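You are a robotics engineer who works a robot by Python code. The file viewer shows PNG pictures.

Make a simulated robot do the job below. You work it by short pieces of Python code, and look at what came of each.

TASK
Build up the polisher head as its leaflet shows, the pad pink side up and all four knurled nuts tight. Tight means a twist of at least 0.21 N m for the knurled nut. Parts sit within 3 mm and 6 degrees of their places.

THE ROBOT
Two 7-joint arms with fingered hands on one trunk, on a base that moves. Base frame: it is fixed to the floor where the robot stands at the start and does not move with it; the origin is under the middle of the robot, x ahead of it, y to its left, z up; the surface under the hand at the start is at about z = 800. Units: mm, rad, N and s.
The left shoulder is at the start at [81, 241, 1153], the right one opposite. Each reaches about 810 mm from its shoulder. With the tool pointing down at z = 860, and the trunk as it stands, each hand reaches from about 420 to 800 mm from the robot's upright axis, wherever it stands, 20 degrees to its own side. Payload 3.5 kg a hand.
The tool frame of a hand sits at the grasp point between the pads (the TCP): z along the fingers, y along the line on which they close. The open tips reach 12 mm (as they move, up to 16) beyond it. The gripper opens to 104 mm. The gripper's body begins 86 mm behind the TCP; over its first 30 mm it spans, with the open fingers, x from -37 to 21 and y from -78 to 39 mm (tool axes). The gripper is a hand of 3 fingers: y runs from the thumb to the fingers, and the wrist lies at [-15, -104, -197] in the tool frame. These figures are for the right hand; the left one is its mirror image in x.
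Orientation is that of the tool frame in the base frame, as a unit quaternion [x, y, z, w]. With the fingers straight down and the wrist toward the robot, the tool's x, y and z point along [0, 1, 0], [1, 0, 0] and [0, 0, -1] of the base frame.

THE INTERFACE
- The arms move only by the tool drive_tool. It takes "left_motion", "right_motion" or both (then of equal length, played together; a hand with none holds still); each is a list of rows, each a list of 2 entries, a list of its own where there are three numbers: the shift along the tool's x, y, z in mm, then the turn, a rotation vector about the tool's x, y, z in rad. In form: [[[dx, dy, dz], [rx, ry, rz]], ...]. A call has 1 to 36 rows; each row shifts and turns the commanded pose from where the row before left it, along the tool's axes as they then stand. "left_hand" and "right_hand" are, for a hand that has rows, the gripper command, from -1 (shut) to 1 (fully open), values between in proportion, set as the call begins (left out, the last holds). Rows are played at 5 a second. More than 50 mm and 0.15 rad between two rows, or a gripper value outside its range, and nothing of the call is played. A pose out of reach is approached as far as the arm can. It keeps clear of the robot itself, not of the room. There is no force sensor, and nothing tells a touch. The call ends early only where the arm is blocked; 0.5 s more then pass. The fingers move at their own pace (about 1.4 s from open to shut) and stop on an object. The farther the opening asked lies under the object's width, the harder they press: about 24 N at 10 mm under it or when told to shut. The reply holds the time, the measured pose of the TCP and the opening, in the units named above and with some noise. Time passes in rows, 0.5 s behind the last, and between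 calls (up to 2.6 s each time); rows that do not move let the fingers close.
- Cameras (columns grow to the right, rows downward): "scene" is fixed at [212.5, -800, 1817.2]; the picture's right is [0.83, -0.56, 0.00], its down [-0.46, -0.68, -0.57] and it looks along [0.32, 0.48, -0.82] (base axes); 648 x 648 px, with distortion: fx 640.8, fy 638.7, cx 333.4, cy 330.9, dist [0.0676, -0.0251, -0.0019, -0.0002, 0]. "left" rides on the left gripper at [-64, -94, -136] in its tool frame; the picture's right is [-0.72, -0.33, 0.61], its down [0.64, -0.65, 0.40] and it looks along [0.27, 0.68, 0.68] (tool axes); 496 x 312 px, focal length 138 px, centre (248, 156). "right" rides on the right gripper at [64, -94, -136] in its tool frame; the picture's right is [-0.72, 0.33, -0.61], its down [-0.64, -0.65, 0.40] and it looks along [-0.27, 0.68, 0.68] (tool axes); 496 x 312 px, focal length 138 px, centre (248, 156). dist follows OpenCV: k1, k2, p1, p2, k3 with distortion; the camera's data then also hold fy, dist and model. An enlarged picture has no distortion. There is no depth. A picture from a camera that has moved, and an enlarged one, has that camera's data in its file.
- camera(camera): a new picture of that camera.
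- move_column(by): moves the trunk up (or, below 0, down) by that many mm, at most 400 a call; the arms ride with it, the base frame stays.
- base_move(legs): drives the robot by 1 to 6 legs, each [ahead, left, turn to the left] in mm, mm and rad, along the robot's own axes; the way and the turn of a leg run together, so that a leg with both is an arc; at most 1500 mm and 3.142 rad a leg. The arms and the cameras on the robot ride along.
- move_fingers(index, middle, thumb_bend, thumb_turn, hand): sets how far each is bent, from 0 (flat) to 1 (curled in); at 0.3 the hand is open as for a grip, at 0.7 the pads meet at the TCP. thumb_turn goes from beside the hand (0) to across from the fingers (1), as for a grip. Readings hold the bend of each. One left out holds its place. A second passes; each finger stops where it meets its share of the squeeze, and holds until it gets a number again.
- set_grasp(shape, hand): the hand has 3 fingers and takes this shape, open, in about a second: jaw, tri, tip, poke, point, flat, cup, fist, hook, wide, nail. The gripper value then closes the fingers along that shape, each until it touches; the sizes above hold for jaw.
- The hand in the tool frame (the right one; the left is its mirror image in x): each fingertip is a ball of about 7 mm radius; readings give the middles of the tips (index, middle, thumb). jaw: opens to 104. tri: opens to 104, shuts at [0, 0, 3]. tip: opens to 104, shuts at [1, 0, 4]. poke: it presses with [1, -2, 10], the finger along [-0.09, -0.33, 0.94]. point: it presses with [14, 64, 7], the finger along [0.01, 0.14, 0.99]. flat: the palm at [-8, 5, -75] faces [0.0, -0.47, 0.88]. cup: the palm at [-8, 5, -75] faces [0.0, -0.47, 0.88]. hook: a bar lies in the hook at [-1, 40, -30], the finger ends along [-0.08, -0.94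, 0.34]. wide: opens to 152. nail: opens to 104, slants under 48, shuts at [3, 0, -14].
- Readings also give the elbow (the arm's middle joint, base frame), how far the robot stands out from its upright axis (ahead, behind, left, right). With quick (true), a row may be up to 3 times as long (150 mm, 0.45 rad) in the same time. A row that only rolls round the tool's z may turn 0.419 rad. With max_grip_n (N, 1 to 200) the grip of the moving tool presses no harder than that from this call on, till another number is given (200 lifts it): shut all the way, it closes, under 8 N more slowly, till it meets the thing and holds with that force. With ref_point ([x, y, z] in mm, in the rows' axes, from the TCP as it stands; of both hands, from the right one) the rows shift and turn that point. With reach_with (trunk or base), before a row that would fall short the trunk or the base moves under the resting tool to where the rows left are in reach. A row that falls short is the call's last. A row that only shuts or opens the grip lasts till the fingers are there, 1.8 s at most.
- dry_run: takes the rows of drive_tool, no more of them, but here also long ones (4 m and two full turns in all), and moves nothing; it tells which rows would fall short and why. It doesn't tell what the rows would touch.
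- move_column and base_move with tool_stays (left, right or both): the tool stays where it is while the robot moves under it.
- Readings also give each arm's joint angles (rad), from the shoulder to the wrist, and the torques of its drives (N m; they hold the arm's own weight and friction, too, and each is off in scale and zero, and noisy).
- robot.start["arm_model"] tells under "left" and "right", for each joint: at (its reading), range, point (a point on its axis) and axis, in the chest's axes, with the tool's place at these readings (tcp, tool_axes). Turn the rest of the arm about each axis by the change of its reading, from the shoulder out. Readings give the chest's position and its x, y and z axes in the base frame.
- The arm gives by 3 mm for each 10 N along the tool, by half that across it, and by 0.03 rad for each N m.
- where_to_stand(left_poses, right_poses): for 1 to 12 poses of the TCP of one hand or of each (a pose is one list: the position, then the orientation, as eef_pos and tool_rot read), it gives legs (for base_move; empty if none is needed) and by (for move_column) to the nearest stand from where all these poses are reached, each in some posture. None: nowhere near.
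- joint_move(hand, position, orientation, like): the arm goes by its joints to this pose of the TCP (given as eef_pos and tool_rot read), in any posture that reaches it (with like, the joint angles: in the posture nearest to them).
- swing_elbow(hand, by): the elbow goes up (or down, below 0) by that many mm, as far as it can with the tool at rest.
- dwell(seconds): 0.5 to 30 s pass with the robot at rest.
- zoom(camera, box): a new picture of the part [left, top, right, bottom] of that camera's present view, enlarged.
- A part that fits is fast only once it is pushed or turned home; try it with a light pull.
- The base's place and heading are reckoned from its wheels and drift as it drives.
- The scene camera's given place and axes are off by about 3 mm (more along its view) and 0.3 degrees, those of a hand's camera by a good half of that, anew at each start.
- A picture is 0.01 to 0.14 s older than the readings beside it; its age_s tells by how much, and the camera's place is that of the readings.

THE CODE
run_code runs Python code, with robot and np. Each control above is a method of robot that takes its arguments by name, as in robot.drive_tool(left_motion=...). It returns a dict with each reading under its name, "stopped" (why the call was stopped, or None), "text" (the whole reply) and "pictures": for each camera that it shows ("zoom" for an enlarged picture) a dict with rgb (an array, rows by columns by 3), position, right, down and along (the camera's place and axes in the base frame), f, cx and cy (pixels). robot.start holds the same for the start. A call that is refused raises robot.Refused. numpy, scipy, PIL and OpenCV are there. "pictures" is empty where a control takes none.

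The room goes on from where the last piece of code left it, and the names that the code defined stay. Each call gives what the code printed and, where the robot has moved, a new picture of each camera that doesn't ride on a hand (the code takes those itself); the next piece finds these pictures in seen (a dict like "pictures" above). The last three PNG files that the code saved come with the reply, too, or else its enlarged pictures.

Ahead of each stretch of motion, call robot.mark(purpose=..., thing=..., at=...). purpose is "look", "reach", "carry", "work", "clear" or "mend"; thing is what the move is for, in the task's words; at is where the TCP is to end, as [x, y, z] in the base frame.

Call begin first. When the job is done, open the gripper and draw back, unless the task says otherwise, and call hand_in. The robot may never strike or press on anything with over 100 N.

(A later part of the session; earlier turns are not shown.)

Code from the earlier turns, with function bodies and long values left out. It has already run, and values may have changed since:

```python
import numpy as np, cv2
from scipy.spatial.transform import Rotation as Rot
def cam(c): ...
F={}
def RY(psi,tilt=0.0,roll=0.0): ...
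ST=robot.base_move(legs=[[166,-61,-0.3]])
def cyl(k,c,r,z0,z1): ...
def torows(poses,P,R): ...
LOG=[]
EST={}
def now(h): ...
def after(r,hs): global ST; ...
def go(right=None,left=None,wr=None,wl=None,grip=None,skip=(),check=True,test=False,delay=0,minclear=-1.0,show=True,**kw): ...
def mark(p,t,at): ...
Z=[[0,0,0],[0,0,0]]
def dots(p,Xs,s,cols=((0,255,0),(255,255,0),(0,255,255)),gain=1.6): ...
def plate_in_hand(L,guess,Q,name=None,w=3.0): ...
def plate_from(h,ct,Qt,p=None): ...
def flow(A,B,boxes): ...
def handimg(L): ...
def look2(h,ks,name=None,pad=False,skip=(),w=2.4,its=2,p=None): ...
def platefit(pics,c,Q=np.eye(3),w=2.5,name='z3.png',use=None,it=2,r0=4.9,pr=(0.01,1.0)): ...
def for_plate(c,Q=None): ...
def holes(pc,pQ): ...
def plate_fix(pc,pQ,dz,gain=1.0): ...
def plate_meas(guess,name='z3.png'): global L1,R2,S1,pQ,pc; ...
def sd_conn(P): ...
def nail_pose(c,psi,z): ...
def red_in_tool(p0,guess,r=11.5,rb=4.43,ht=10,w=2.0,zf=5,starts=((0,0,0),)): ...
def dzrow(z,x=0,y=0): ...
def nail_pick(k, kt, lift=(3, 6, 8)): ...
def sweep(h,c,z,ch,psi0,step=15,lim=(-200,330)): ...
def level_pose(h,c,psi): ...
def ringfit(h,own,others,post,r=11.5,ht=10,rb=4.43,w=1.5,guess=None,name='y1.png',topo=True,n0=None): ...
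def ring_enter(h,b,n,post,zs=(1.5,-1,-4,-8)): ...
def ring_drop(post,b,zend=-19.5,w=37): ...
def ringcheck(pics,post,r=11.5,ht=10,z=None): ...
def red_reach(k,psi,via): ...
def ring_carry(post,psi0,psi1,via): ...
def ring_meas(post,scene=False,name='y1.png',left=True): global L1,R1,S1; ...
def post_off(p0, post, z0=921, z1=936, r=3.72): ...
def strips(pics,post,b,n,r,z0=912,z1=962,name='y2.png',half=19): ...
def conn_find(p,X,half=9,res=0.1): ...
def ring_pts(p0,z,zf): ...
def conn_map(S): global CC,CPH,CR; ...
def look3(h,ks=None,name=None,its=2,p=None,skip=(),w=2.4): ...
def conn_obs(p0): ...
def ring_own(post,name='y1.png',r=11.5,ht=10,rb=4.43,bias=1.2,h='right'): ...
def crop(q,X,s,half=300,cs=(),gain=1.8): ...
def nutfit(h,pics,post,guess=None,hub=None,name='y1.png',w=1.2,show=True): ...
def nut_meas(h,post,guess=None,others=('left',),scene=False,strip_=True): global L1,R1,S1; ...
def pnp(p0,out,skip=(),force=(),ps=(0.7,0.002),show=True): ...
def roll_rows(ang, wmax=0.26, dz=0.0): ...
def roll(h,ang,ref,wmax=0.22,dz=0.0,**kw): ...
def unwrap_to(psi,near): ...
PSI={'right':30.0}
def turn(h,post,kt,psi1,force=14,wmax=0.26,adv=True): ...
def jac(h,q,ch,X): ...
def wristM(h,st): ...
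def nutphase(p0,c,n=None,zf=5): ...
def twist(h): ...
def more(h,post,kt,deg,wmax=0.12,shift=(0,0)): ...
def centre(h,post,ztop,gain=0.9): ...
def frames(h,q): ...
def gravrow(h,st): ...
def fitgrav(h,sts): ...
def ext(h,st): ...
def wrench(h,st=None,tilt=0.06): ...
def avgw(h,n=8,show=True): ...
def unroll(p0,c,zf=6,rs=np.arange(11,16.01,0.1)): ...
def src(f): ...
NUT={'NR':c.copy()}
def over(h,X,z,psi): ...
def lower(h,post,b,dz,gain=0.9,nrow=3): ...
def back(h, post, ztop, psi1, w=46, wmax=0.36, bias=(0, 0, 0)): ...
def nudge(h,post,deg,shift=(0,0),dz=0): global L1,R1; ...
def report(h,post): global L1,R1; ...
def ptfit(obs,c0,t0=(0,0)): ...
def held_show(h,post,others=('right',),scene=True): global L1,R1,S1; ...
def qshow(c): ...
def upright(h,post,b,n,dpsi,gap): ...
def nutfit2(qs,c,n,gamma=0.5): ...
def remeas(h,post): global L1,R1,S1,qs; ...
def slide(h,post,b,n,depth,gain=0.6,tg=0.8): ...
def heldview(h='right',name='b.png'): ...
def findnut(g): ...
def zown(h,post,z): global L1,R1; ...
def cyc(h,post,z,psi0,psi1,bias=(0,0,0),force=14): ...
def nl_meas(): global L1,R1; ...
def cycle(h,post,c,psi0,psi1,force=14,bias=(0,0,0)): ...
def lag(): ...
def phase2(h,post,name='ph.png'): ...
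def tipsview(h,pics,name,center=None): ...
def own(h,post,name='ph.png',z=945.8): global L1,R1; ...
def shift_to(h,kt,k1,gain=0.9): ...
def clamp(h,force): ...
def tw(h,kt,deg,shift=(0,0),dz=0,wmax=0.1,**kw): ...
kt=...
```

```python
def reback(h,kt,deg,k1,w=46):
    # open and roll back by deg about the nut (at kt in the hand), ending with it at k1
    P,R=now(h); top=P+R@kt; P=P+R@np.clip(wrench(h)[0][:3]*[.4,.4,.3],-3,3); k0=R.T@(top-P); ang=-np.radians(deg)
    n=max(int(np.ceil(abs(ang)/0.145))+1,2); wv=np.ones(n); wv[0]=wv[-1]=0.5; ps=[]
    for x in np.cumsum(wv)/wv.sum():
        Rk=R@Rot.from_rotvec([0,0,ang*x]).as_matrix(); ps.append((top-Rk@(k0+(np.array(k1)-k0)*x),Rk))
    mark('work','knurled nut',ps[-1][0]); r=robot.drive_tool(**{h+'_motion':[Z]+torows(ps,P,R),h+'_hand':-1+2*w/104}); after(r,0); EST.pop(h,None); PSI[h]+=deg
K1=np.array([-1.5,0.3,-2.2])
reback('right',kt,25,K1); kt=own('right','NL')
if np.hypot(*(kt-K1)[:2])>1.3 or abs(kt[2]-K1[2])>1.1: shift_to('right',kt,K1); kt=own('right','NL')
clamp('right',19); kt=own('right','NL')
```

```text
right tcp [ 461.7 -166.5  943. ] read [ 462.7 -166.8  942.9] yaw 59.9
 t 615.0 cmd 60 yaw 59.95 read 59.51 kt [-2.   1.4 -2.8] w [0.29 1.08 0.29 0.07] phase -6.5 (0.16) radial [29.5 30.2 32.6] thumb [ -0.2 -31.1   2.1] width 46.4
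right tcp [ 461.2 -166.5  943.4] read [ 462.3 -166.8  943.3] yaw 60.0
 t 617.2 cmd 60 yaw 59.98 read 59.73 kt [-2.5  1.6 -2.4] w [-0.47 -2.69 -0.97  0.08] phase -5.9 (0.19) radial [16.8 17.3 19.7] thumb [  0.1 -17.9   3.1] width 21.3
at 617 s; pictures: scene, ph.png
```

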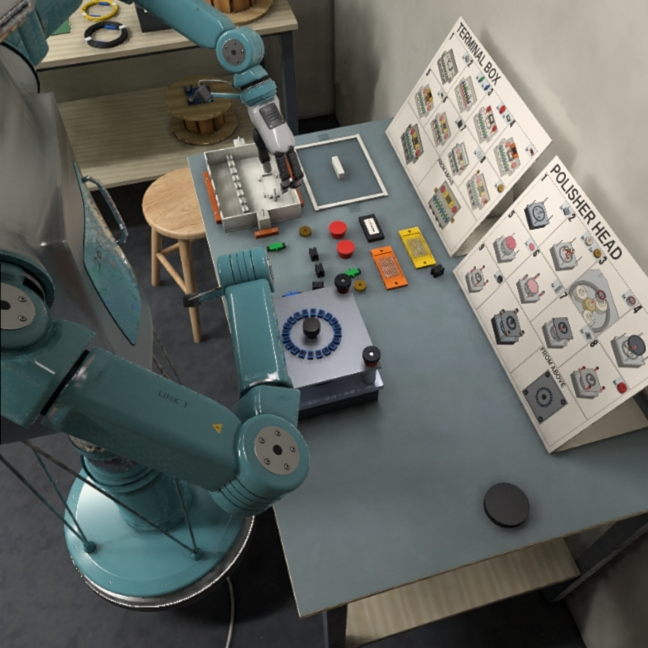

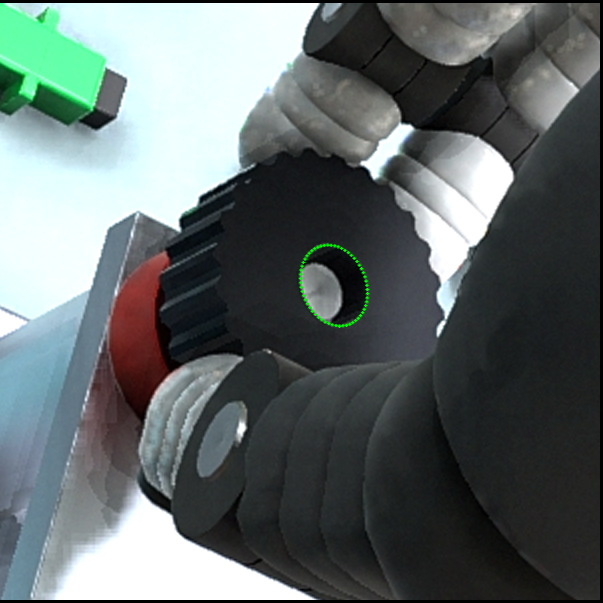

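```python
tw('right',kt,16,shift=(-0.6,0.8)); kt=own('right','NL')
if ST['right_gripper_width']>16.5 and abs(ST['right_fingertips'][2][0])<4.5:
    tw('right',kt,11,shift=(float(np.clip(kt[0]+1.3,-1,1)),0)); kt=own('right','NL')
```

```text
right tcp [ 460.2 -164.8  943.7] read [ 460.1 -165.7  943.6] yaw 44.2
 t 618.4 cmd 44 yaw 44.19 read 43.84 kt [-3.7  1.9 -2.1] w [-4.48  1.6  -3.26  0.24] phase -7.4 (0.11) radial [15.1 14.3 17.1] thumb [ -1.7 -15.1   2. ] width 16.3
at 618 s; pictures: scene, ph.png
```

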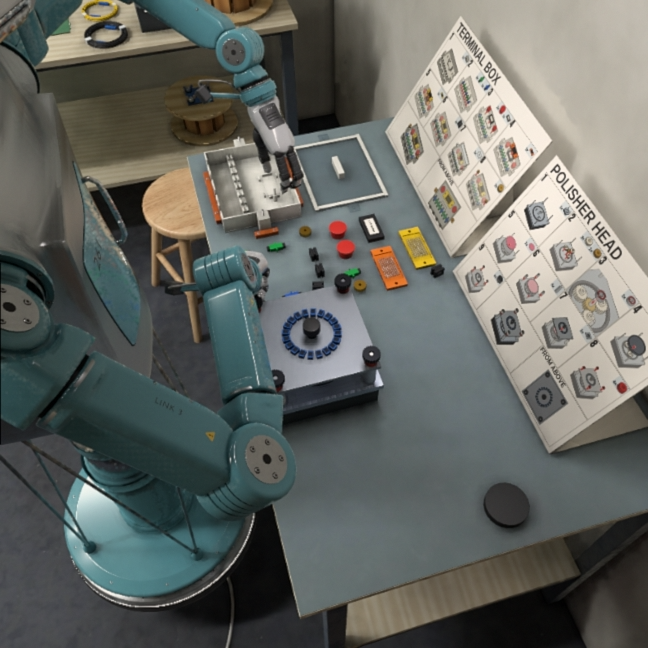

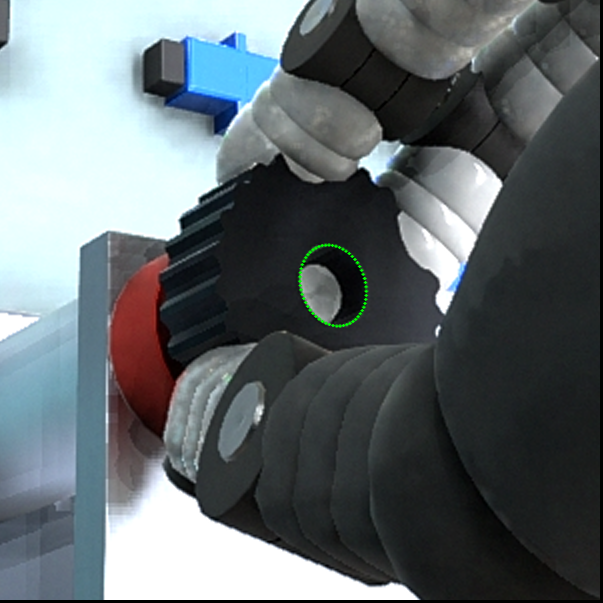

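```python
K1=np.array([-1.2,0.3,-2.0])
reback('right',kt,22,K1); kt=own('right','NL')
if np.hypot(*(kt-K1)[:2])>1.1 or abs(kt[2]-K1[2])>1.0: shift_to('right',kt,K1); kt=own('right','NL')
clamp('right',200); kt=own('right','NL')
```

```text
right tcp [ 463.3 -165.9  944.1] read [ 465.2 -168.1  944.8] yaw 66.0
 t 620.9 cmd 66 yaw 66.00 read 65.65 kt [-0.9  0.2 -1.7] w [-0.08 -1.67 -1.77  0.13] phase 6.7 (0.18) radial [30.5 32.  31.1] thumb [ -1.2 -30.9   1.8] width 46.7
right tcp [ 462.6 -166.2  944.3] read [ 464.8 -168.2  944.7] yaw 65.9
 t 622.7 cmd 66 yaw 65.86 read 65.63 kt [-1.4  0.8 -1.5] w [-1.31  0.2  -0.18 -0.02] phase 6.7 (0.20) radial [16.9 16.9 18.6] thumb [  0.3 -17.7   2.1] width 22.5
at 623 s; pictures: scene, ph.png
```

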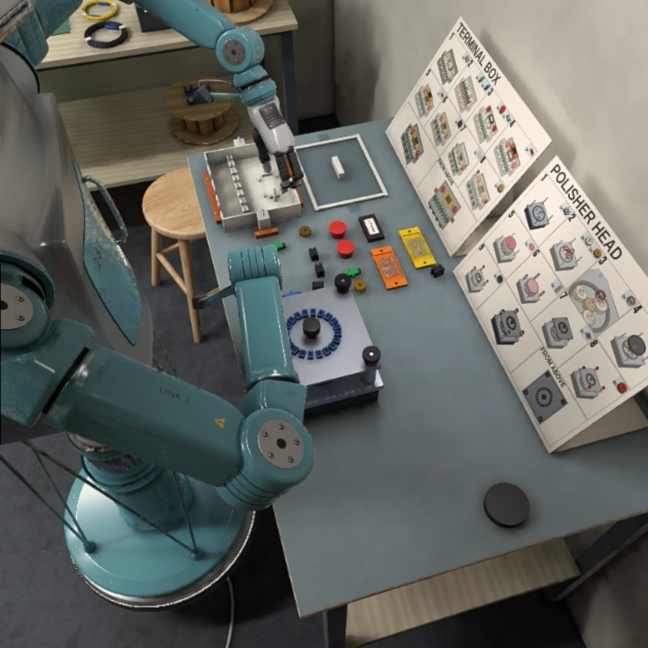

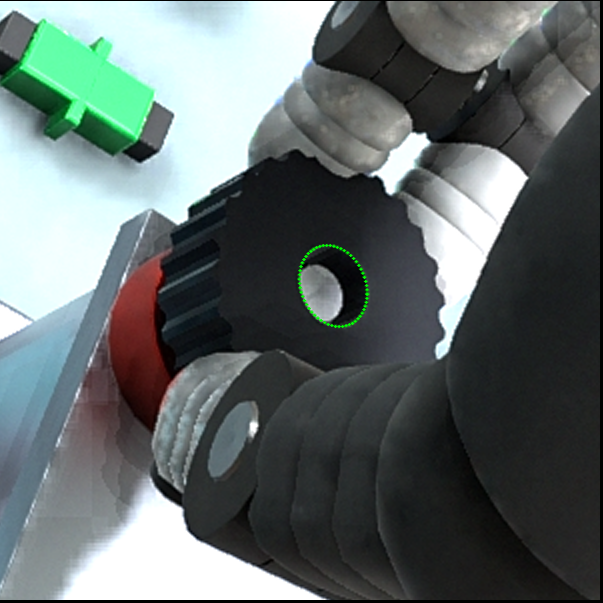

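```python
tw('right',kt,24,wmax=0.14); kt=own('right','NL')
```

```text
right tcp [ 462.2 -164.6  943.7] read [ 464.4 -166.1  944.4] yaw 42.0
 t 624.0 cmd 42 yaw 41.99 read 41.59 kt [-2.6  0.2 -2.1] w [-4.63  2.22  1.02  0.05] phase 4.9 (0.22) radial [14.3 12.5 14.9] thumb [ -2.  -14.7   1.8] width 14.8
at 624 s; pictures: scene, ph.png
```

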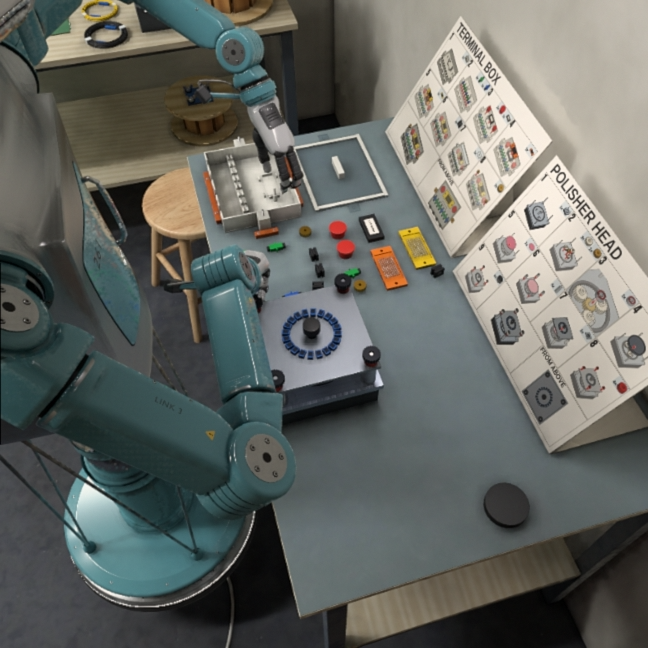

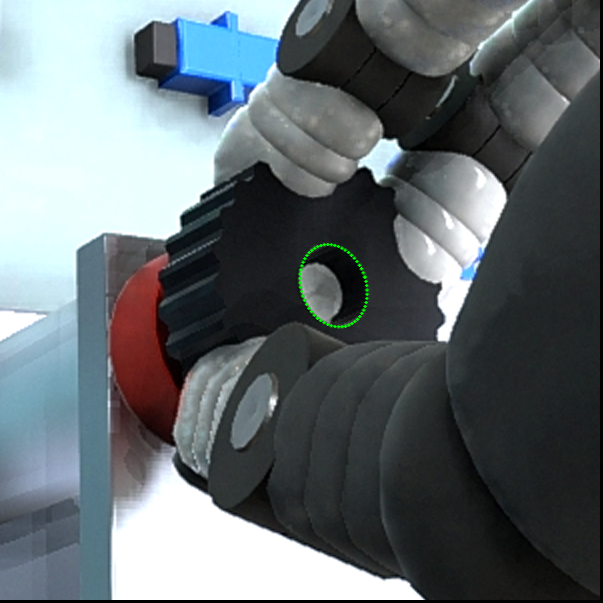

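```python
BUSY=['NR','FR','FL','NL']; NUT['NL']=np.r_[F['NL'][:2],945.8]; cyl('nNL',NUT['NL'],14.5,930,945.9)
P,R=now('right'); Rr=RY(62); Pr=NUT['FL']-Rr@np.array([-1.3,0.3,2.0])
wr_=[(np.array([P[0],P[1],976]),R,14,14),(np.array([Pr[0],Pr[1],978]),Rr,36,14),(Pr,Rr,14,0)]
mark('reach','knurled nut',Pr); go(right=wr_,wr=46,delay=2,minclear=2); PSI['right']=62
kt=own('right','FL'); print(now('right')[1][:,2].round(3),ST['right_joint angles'])
```

```text
right rows 12 clear 8.8 nFL @11
right at [ 617.4 -219.1  949.4] err [ 1.  -4.6  1.6] [-0.17 -0.19 -0.6 ] w 46.7 stopped None
right tcp [ 617.6 -216.4  948.6] read [ 617.4 -219.1  949.4] yaw 61.8
 t 627.8 cmd 62 yaw 61.79 read 61.40 kt [1.9 2.8 2.8] w [ 0.03 -1.15 -1.35  0.04] phase -6.6 (0.19) radial [27.7 29.8 34.2] thumb [ -0.3 -31.4   3. ] width 46.7
[ 0.003 -0.002 -1.   ] [1.107, 0.333, -1.302, 1.389, 1.344, -0.963, -0.473]
at 628 s; pictures: scene, ph.png
```

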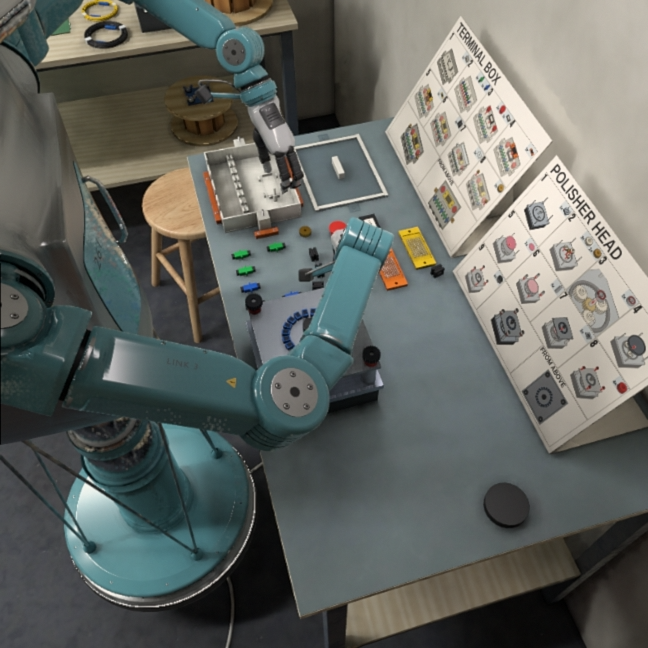

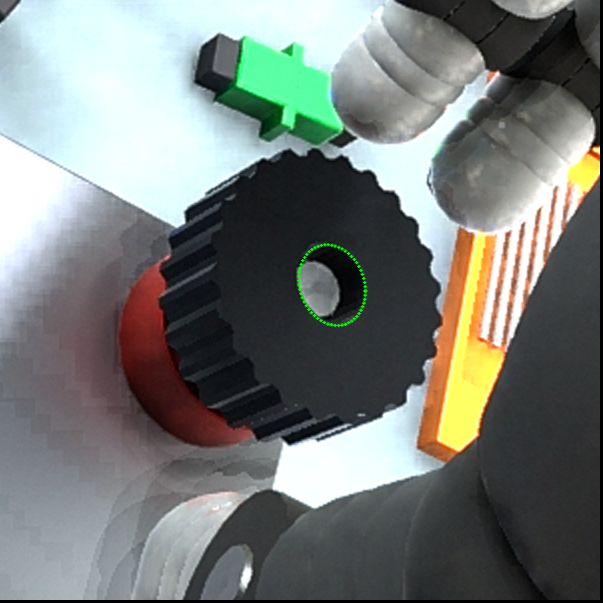

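```python
K1=np.array([-1.0,0.3,-2.2])
shift_to('right',kt,K1,gain=0.95); kt=own('right','FL')
if np.hypot(*(kt-K1)[:2])>1.3 or abs(kt[2]-K1[2])>1.1: shift_to('right',kt,K1); kt=own('right','FL')
clamp('right',18); kt=own('right','FL')
```

```text
right tcp [ 616.7 -213.9  943.4] read [ 617.5 -214.9  944.2] yaw 61.8
 t 629.0 cmd 62 yaw 61.76 read 61.40 kt [ 0.1  1.3 -2.4] w [ 0.02 -0.14 -0.88 -0.06] phase 6.1 (0.20) radial [29.5 30.5 32.7] thumb [ -0.3 -31.4   3. ] width 46.7
right tcp [ 617.1 -211.5  944.6] read [ 618.5 -212.8  944.2] yaw 61.7
 t 629.5 cmd 62 yaw 61.75 read 61.40 kt [-0.6 -1.1 -1.2] w [-0.14  0.14  0.19  0.  ] phase 6.2 (0.19) radial [32.  32.5 30.3] thumb [ -0.3 -31.4   3. ] width 46.7
right tcp [ 616.6 -211.5  946.5] read [ 617.8 -212.   948.2] yaw 61.6
 t 631.3 cmd 62 yaw 61.63 read 61.29 kt [-1.9 -1.6  0.7] w [-0.38  1.36  8.55 -0.09] phase 5.8 (0.12) radial [16.2 13.3 18.3] thumb [  1.6 -19.5   4.1] width 9.3
at 633 s; pictures: scene, ph.png
```

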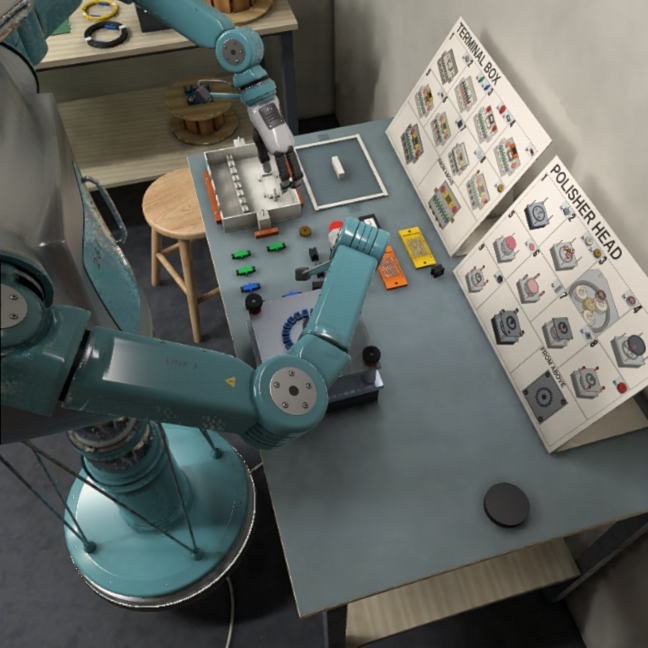

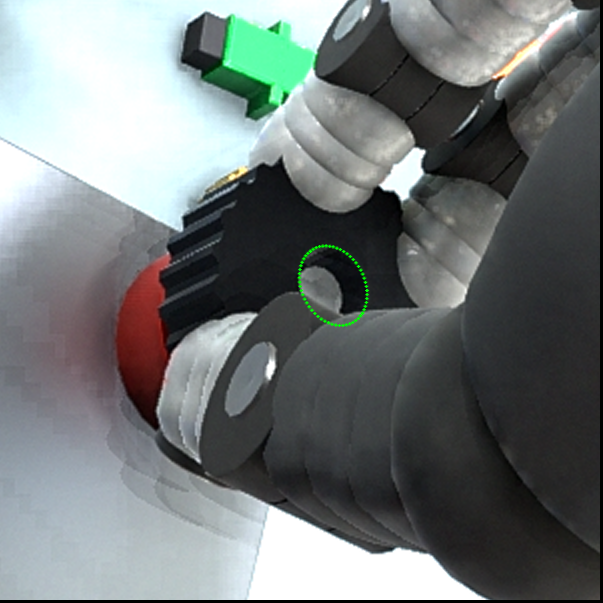

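```python
K1=np.array([-1.0,0.7,-2.6]); mark('mend','knurled nut',now('right')[0])
r=robot.drive_tool(right_motion=[Z,dzrow(1.3,0.4,-1.7)],right_hand=-1+2*46/104); after(r,0); EST.clear(); kt=own('right','FL')
```

```text
right tcp [ 616.  -212.5  943.5] read [ 617.5 -214.1  944.3] yaw 61.8
 t 634.5 cmd 62 yaw 61.78 read 61.29 kt [-1.   0.5 -2.3] w [ 0.   -1.3  -1.69 -0.09] phase 6.6 (0.21) radial [30.4 30.9 31.4] thumb [ -0.1 -30.9   3.3] width 45.6
at 635 s; pictures: scene, ph.png
```

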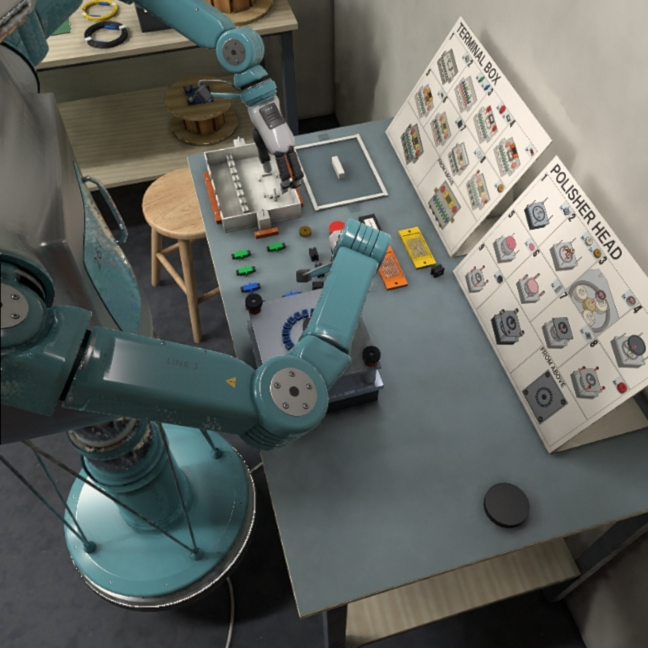

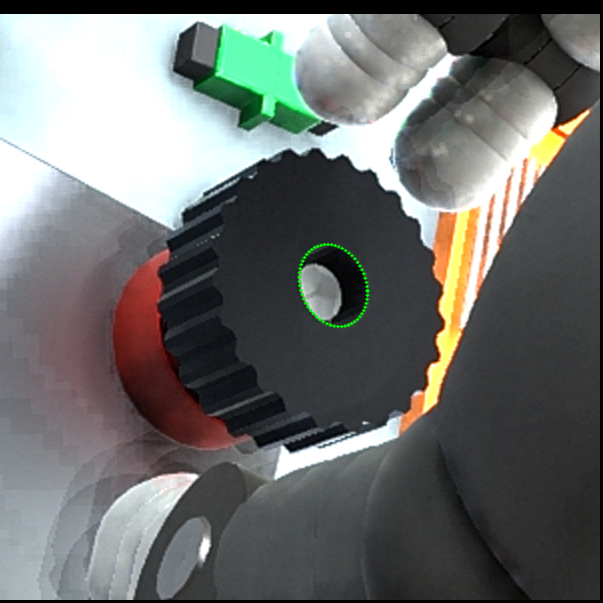

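```python
def firm(kt):
    t=np.array(ST['right_fingertips']); return ST['right_gripper_width']>16.8 and np.linalg.norm((t-kt)[:,:2],axis=1).mean()>16.6
clamp('right',17); kt=own('right','FL')
for i in range(2):
    if not firm(kt): break
    tw('right',kt,12); kt=own('right','FL')
```

```text
right tcp [ 615.4 -212.6  945.6] read [ 616.7 -214.7  945.8] yaw 61.7
 t 636.1 cmd 62 yaw 61.72 read 61.29 kt [-1.4  0.6 -0.2] w [-1.46  0.68  7.89 -0.12] phase -4.2 (0.17) radial [14.  13.7 17. ] thumb [  1.1 -16.2   3.2] width 11.5
at 638 s; pictures: scene, ph.png
```

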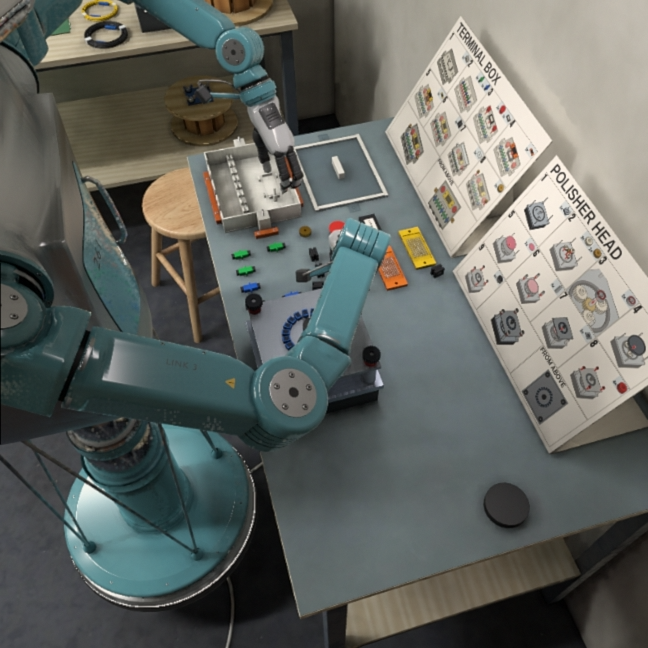

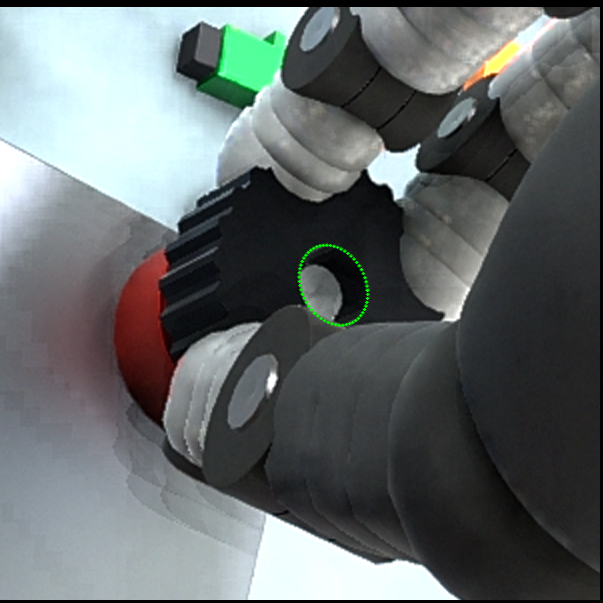

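```python
K1=np.array([-1.6,0.7,-2.8])
reback('right',kt,13,K1); kt=own('right','FL')
```

```text
right tcp [ 615.2 -213.3  941.2] read [ 616.8 -215.4  941. ] yaw 75.0
 t 640.1 cmd 75 yaw 74.99 read 74.60 kt [-1.7  1.2 -4.6] w [ 0.05 -0.09 -0.83 -0.07] phase -2.8 (0.20) radial [29.6 30.2 32. ] thumb [  0.1 -30.8   3.7] width 45.1
at 640 s; pictures: scene, ph.png
```

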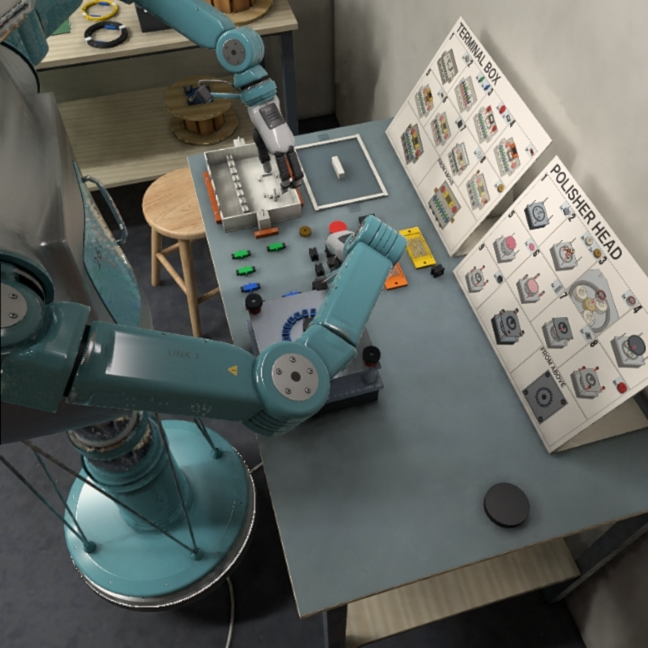

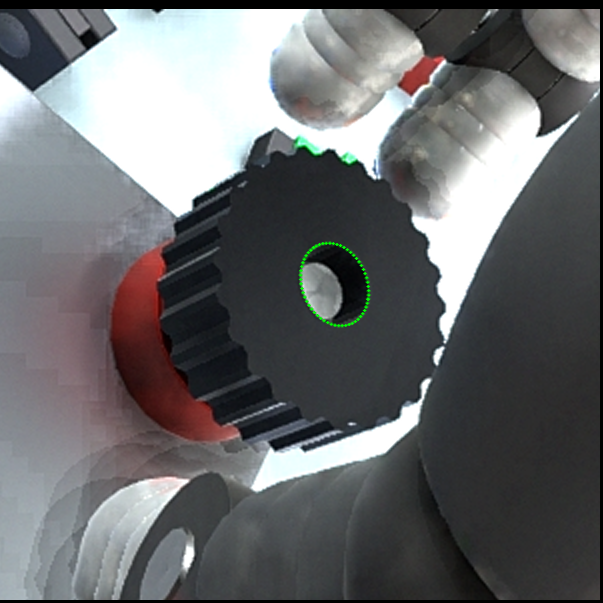

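```python
clamp('right',15); kt=own('right','FL')
for i in range(2):
    if not firm(kt): break
    tw('right',kt,12); kt=own('right','FL')
```

```text
right tcp [ 614.7 -208.7  949.6] read [ 616.5 -211.5  947.9] yaw 75.0
 t 641.9 cmd 75 yaw 75.03 read 74.49 kt [-4.3 -3.7  3.8] w [-3.06 -5.18 11.33 -0.13] phase 2.4 (0.08) radial [18.5 16.9 17.5] thumb [  1.8 -20.1   4.5] width 7.6
at 644 s; pictures: scene, ph.png
```

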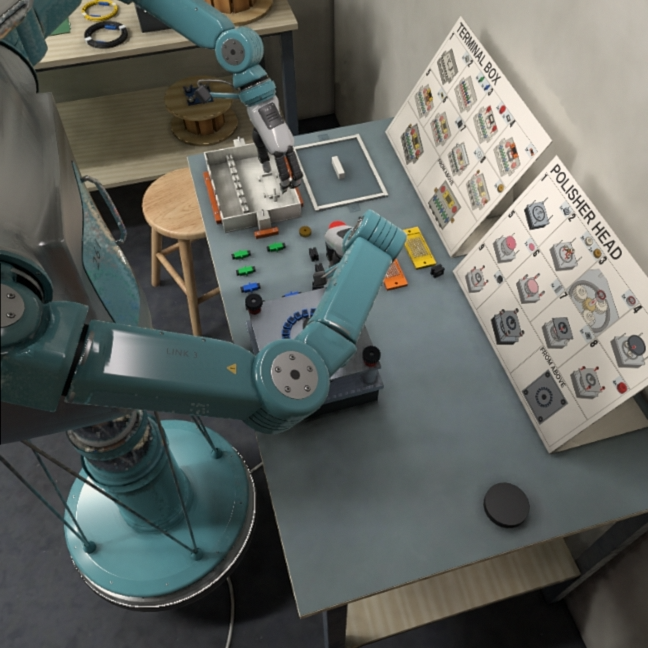

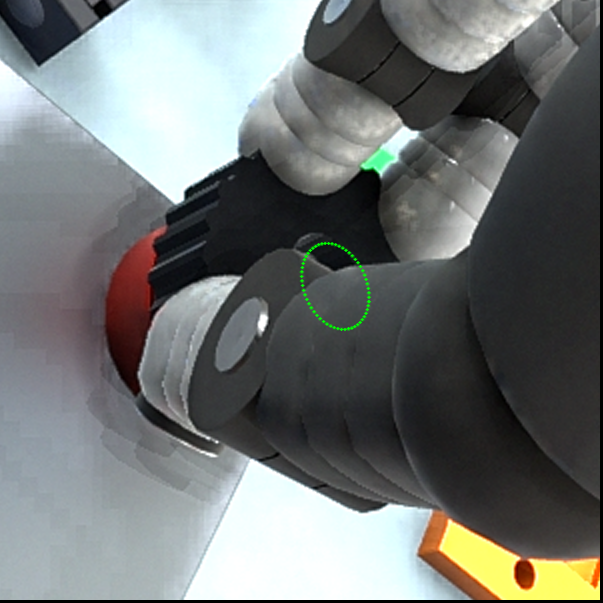

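```python
print(robot.dry_run(right_motion=[Z])['text'])
EST.clear(); L1=look3('left',skip=BUSY); R1=look3('right',skip=BUSY); S1=cam('scene'); qs=qshow(NUT['FL']); print(ST['right_fingertips'],ST['right_bend'])
for s in LOG[-14:]: print(s['clock'],s['right_gripper_width'],s['right_fingertips'],s['right_bend'])
```

```text
every row is in reach
right fingertips at the last pose, as now bent (base frame): [[612.0, -205.0, 937.0], [629.0, -208.0, 937.0], [607.0, -231.0, 938.0]]
left tcp [636.   37.7 984.3] read [636.6  36.9 985.2] yaw -85.4
right tcp [ 615.2 -208.9  950.5] read [ 616.5 -211.5  947.9] yaw 75.1
[[6.9, 11.1, 4.4], [-10.7, 12.0, 4.7], [1.8, -20.1, 4.5]] [0.65, 0.65, 0.64, 1.0]
615.0 46.4 [[6.4, 29.7, 4.6], [-11.3, 30.2, 3.2], [-0.2, -31.1, 2.1]] [0.53, 0.53, 0.51, 1.0]
617.2 21.3 [[5.4, 16.5, 3.7], [-10.8, 16.7, 3.8], [0.1, -17.9, 3.1]] [0.62, 0.62, 0.62, 1.0]
618.4 16.3 [[6.3, 13.1, 3.0], [-11.3, 14.0, 3.3], [-1.7, -15.1, 2.0]] [0.66, 0.65, 0.63, 1.0]
620.9 46.7 [[6.5, 29.8, 3.8], [-10.5, 30.7, 4.3], [-1.2, -30.9, 1.8]] [0.53, 0.53, 0.5, 1.0]
622.7 22.5 [[6.1, 16.0, 2.8], [-11.2, 14.6, 3.5], [0.3, -17.7, 2.1]] [0.64, 0.64, 0.6, 1.0]
624.0 14.8 [[7.9, 9.9, 3.4], [-9.7, 10.5, 3.1], [-2.0, -14.7, 1.8]] [0.7, 0.68, 0.62, 1.0]
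627.8 46.7 [[6.0, 30.2, 4.4], [-10.6, 29.8, 4.3], [-0.3, -31.4, 3.0]] [0.53, 0.53, 0.51, 1.0]
629.0 46.7 [[6.0, 30.2, 4.4], [-10.6, 29.8, 4.3], [-0.3, -31.4, 3.0]] [0.53, 0.53, 0.51, 1.0]
629.5 46.7 [[6.0, 30.2, 4.4], [-10.6, 29.8, 4.3], [-0.3, -31.4, 3.0]] [0.53, 0.53, 0.51, 1.0]
631.3 9.3 [[7.0, 12.0, 5.1], [-11.1, 8.0, 4.7], [1.6, -19.5, 4.1]] [0.65, 0.68, 0.63, 1.0]
634.5 45.6 [[5.8, 30.1, 3.7], [-11.2, 29.7, 4.1], [-0.1, -30.9, 3.3]] [0.52, 0.52, 0.53, 1.0]
636.1 11.5 [[6.3, 12.3, 3.9], [-11.7, 9.6, 4.6], [1.1, -16.2, 3.2]] [0.66, 0.67, 0.64, 1.0]
640.1 45.1 [[6.7, 29.6, 4.3], [-10.6, 30.0, 3.9], [0.1, -30.8, 3.7]] [0.52, 0.52, 0.52, 1.0]
641.9 7.6 [[6.9, 11.1, 4.4], [-10.7, 12.0, 4.7], [1.8, -20.1, 4.5]] [0.65, 0.65, 0.64, 1.0]
at 649 s; pictures: scene, q0.png, q1.png, q2.png
```

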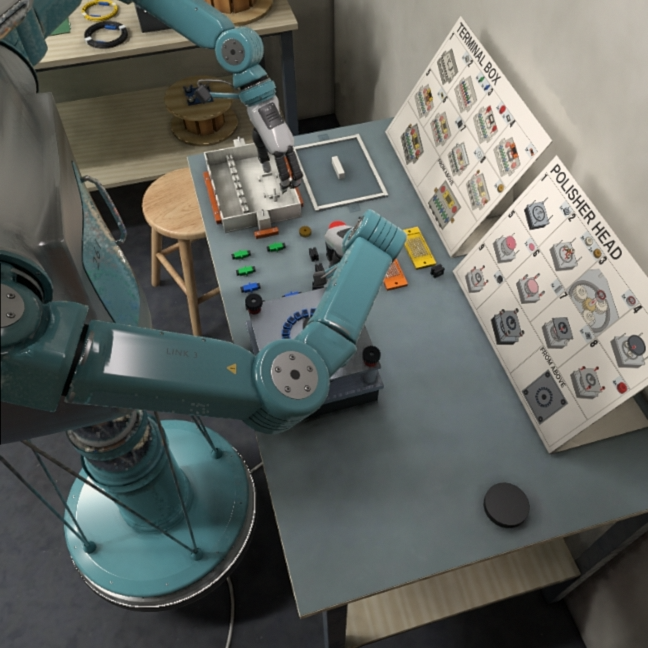

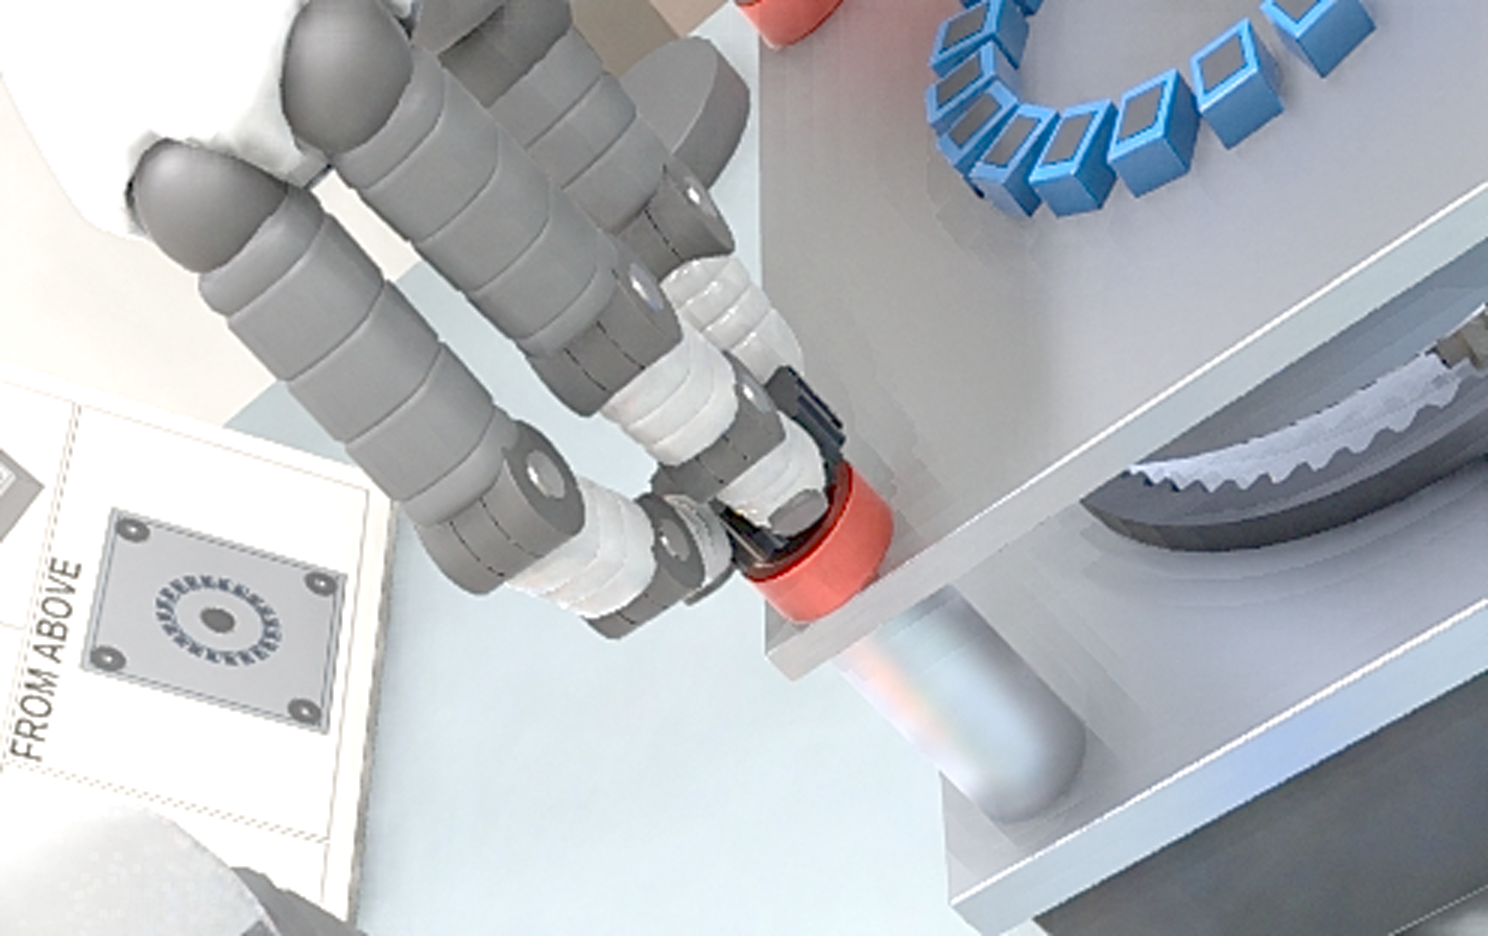

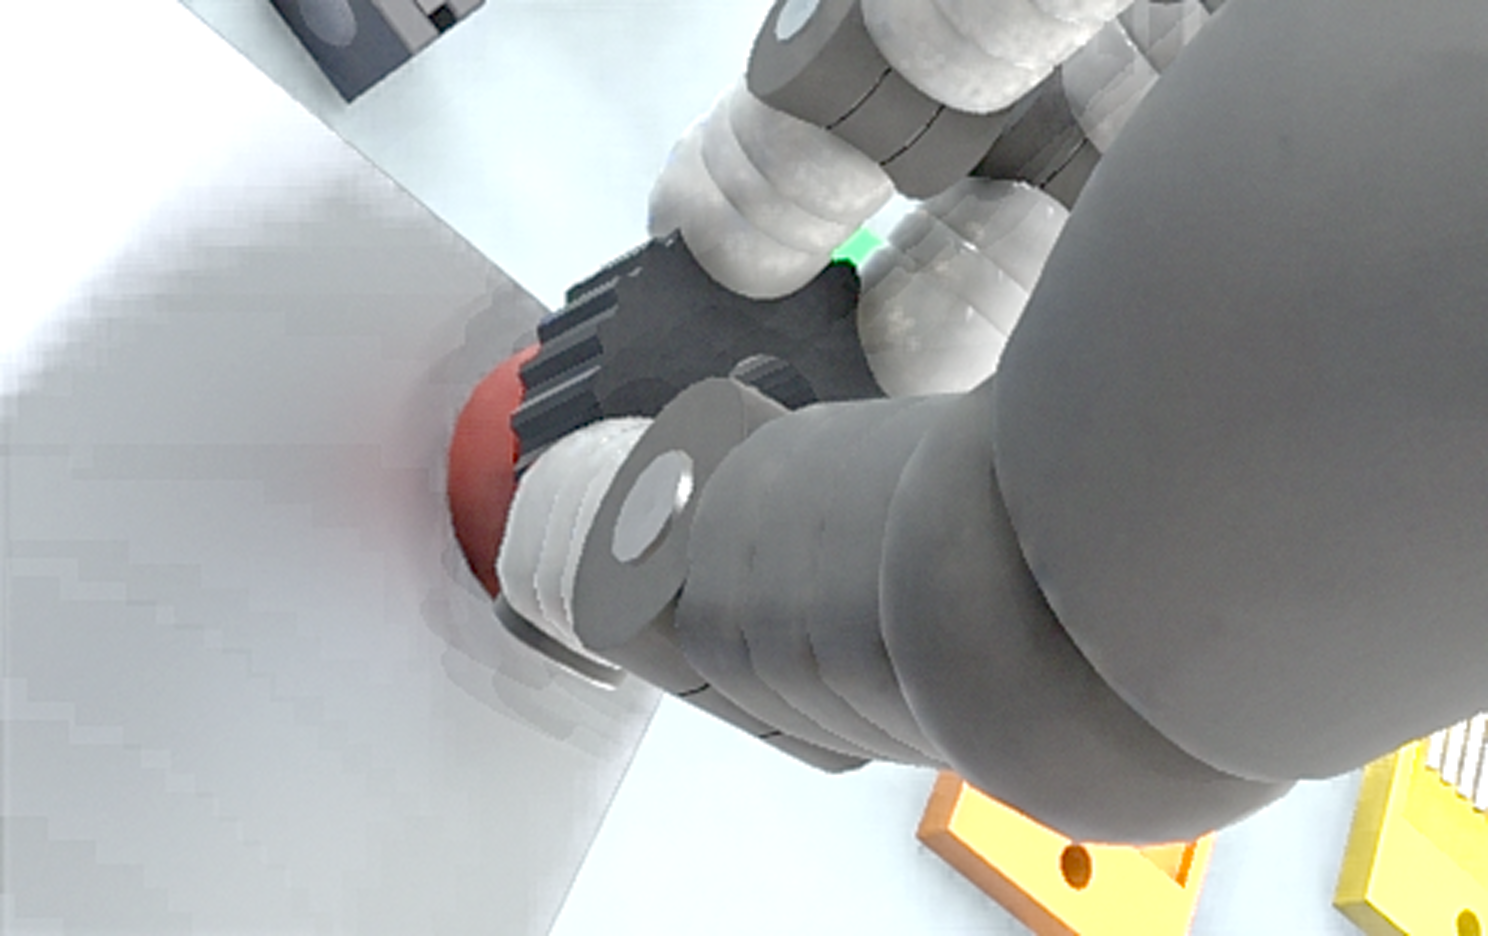

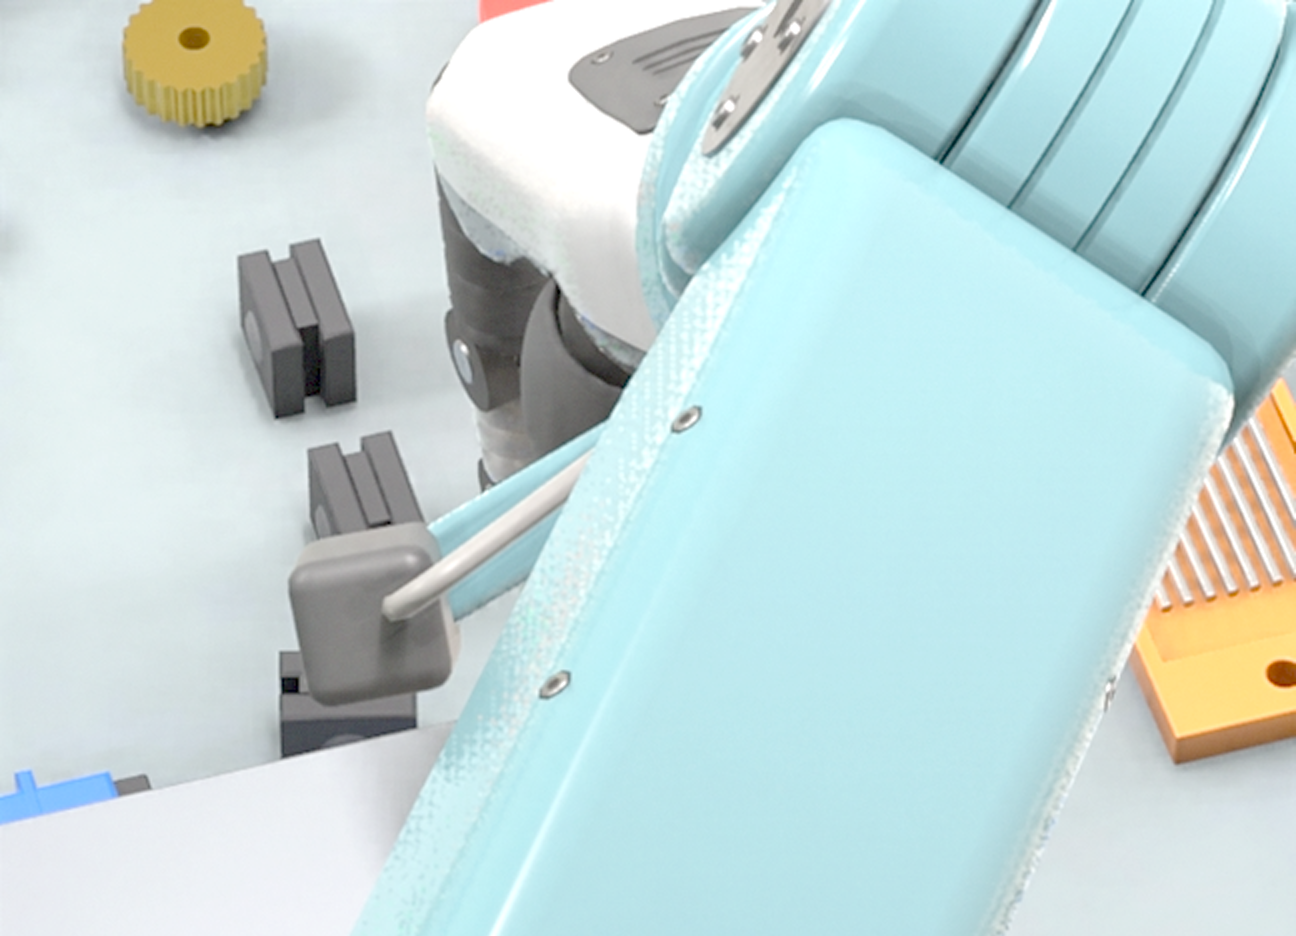

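```python
mark('mend','knurled nut',NUT['FL'])
r=robot.drive_tool(right_motion=[dzrow(-2.0),Z,Z,Z],right_hand=-1+2*40/104); after(r,0); EST.clear(); print(r['stopped'],ST['right_fingertips']); kt=own('right','FL')
L1=look3('left',skip=BUSY)
for k in ('NL','FR','NR','FL'): print(k,nutphase(L1,NUT[k],24))
```

```text
None [[5.3, 26.7, 4.2], [-11.8, 27.6, 3.9], [-0.4, -27.4, 3.5]]
right tcp [ 615.3 -213.2  943.2] read [ 616.5 -215.6  943.3] yaw 75.0
 t 650.6 cmd 75 yaw 74.98 read 74.60 kt [-1.6  1.  -2.6] w [-0.19  0.23 -0.44 -0.  ] phase -2.6 (0.22) radial [26.6 28.5 28.5] thumb [ -0.4 -27.4   3.5] width 38.0
left tcp [637.4  37.  984. ] read [637.2  36.3 983.9] yaw -85.5
NL (np.float64(1.19), np.float64(0.02))
FR (np.float64(5.47), np.float64(0.001))
NR (np.float64(6.01), np.float64(0.006))
FL (np.float64(1.9), np.float64(0.01))
at 651 s; pictures: scene, ph.png
```

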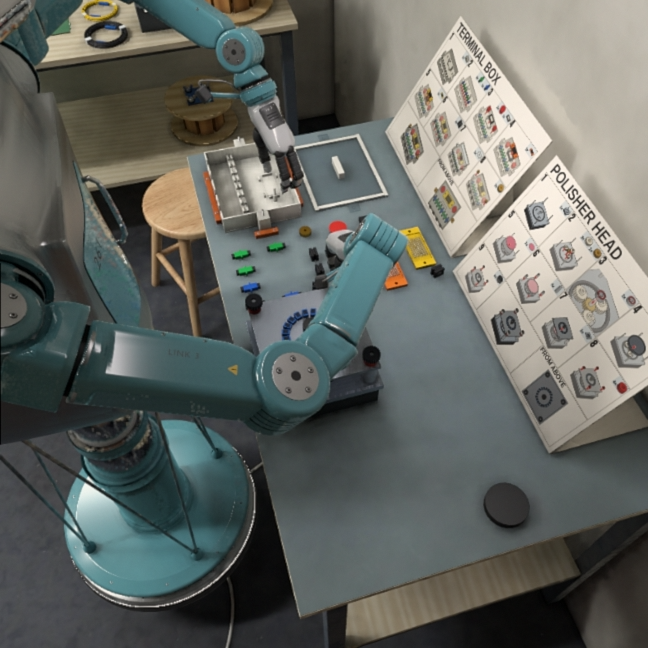

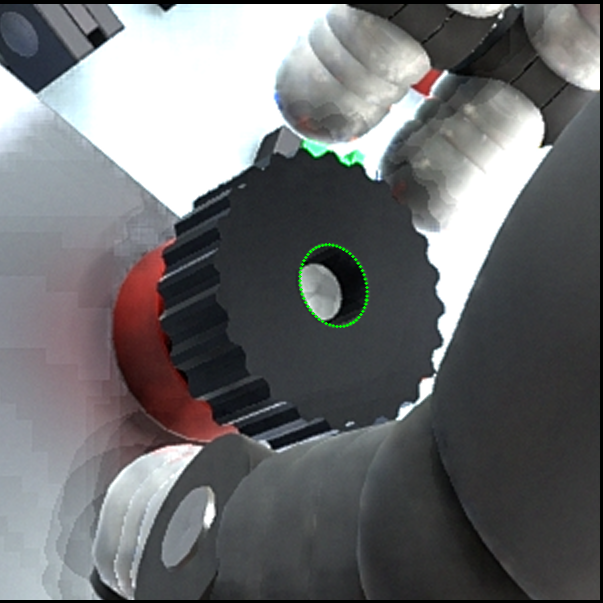

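```python
def clampw(h,w,force=200):
    mark('work','knurled nut',now(h)[0]); r=robot.drive_tool(**{h+'_motion':[Z],h+'_hand':-1+2*w/104},max_grip_n=force); after(r,0); EST.pop(h,None); print(ST[h+'_fingertips'],ST[h+'_bend'])
clampw('right',20); kt=own('right','FL')
```

```text
[[6.0, 14.0, 3.5], [-11.1, 15.0, 3.2], [2.0, -16.3, 1.6]] [0.65, 0.64, 0.61, 1.0]
right tcp [ 614.5 -213.   945.1] read [ 615.8 -215.   946. ] yaw 75.0
 t 652.2 cmd 75 yaw 75.02 read 74.60 kt [-3.4 -0.1 -0.7] w [-2.6  -0.8   2.49 -0.08] phase 3.5 (0.10) radial [16.9 16.9 17.1] thumb [  2.  -16.3   1.6] width 20.8
at 653 s; pictures: scene, ph.png
```

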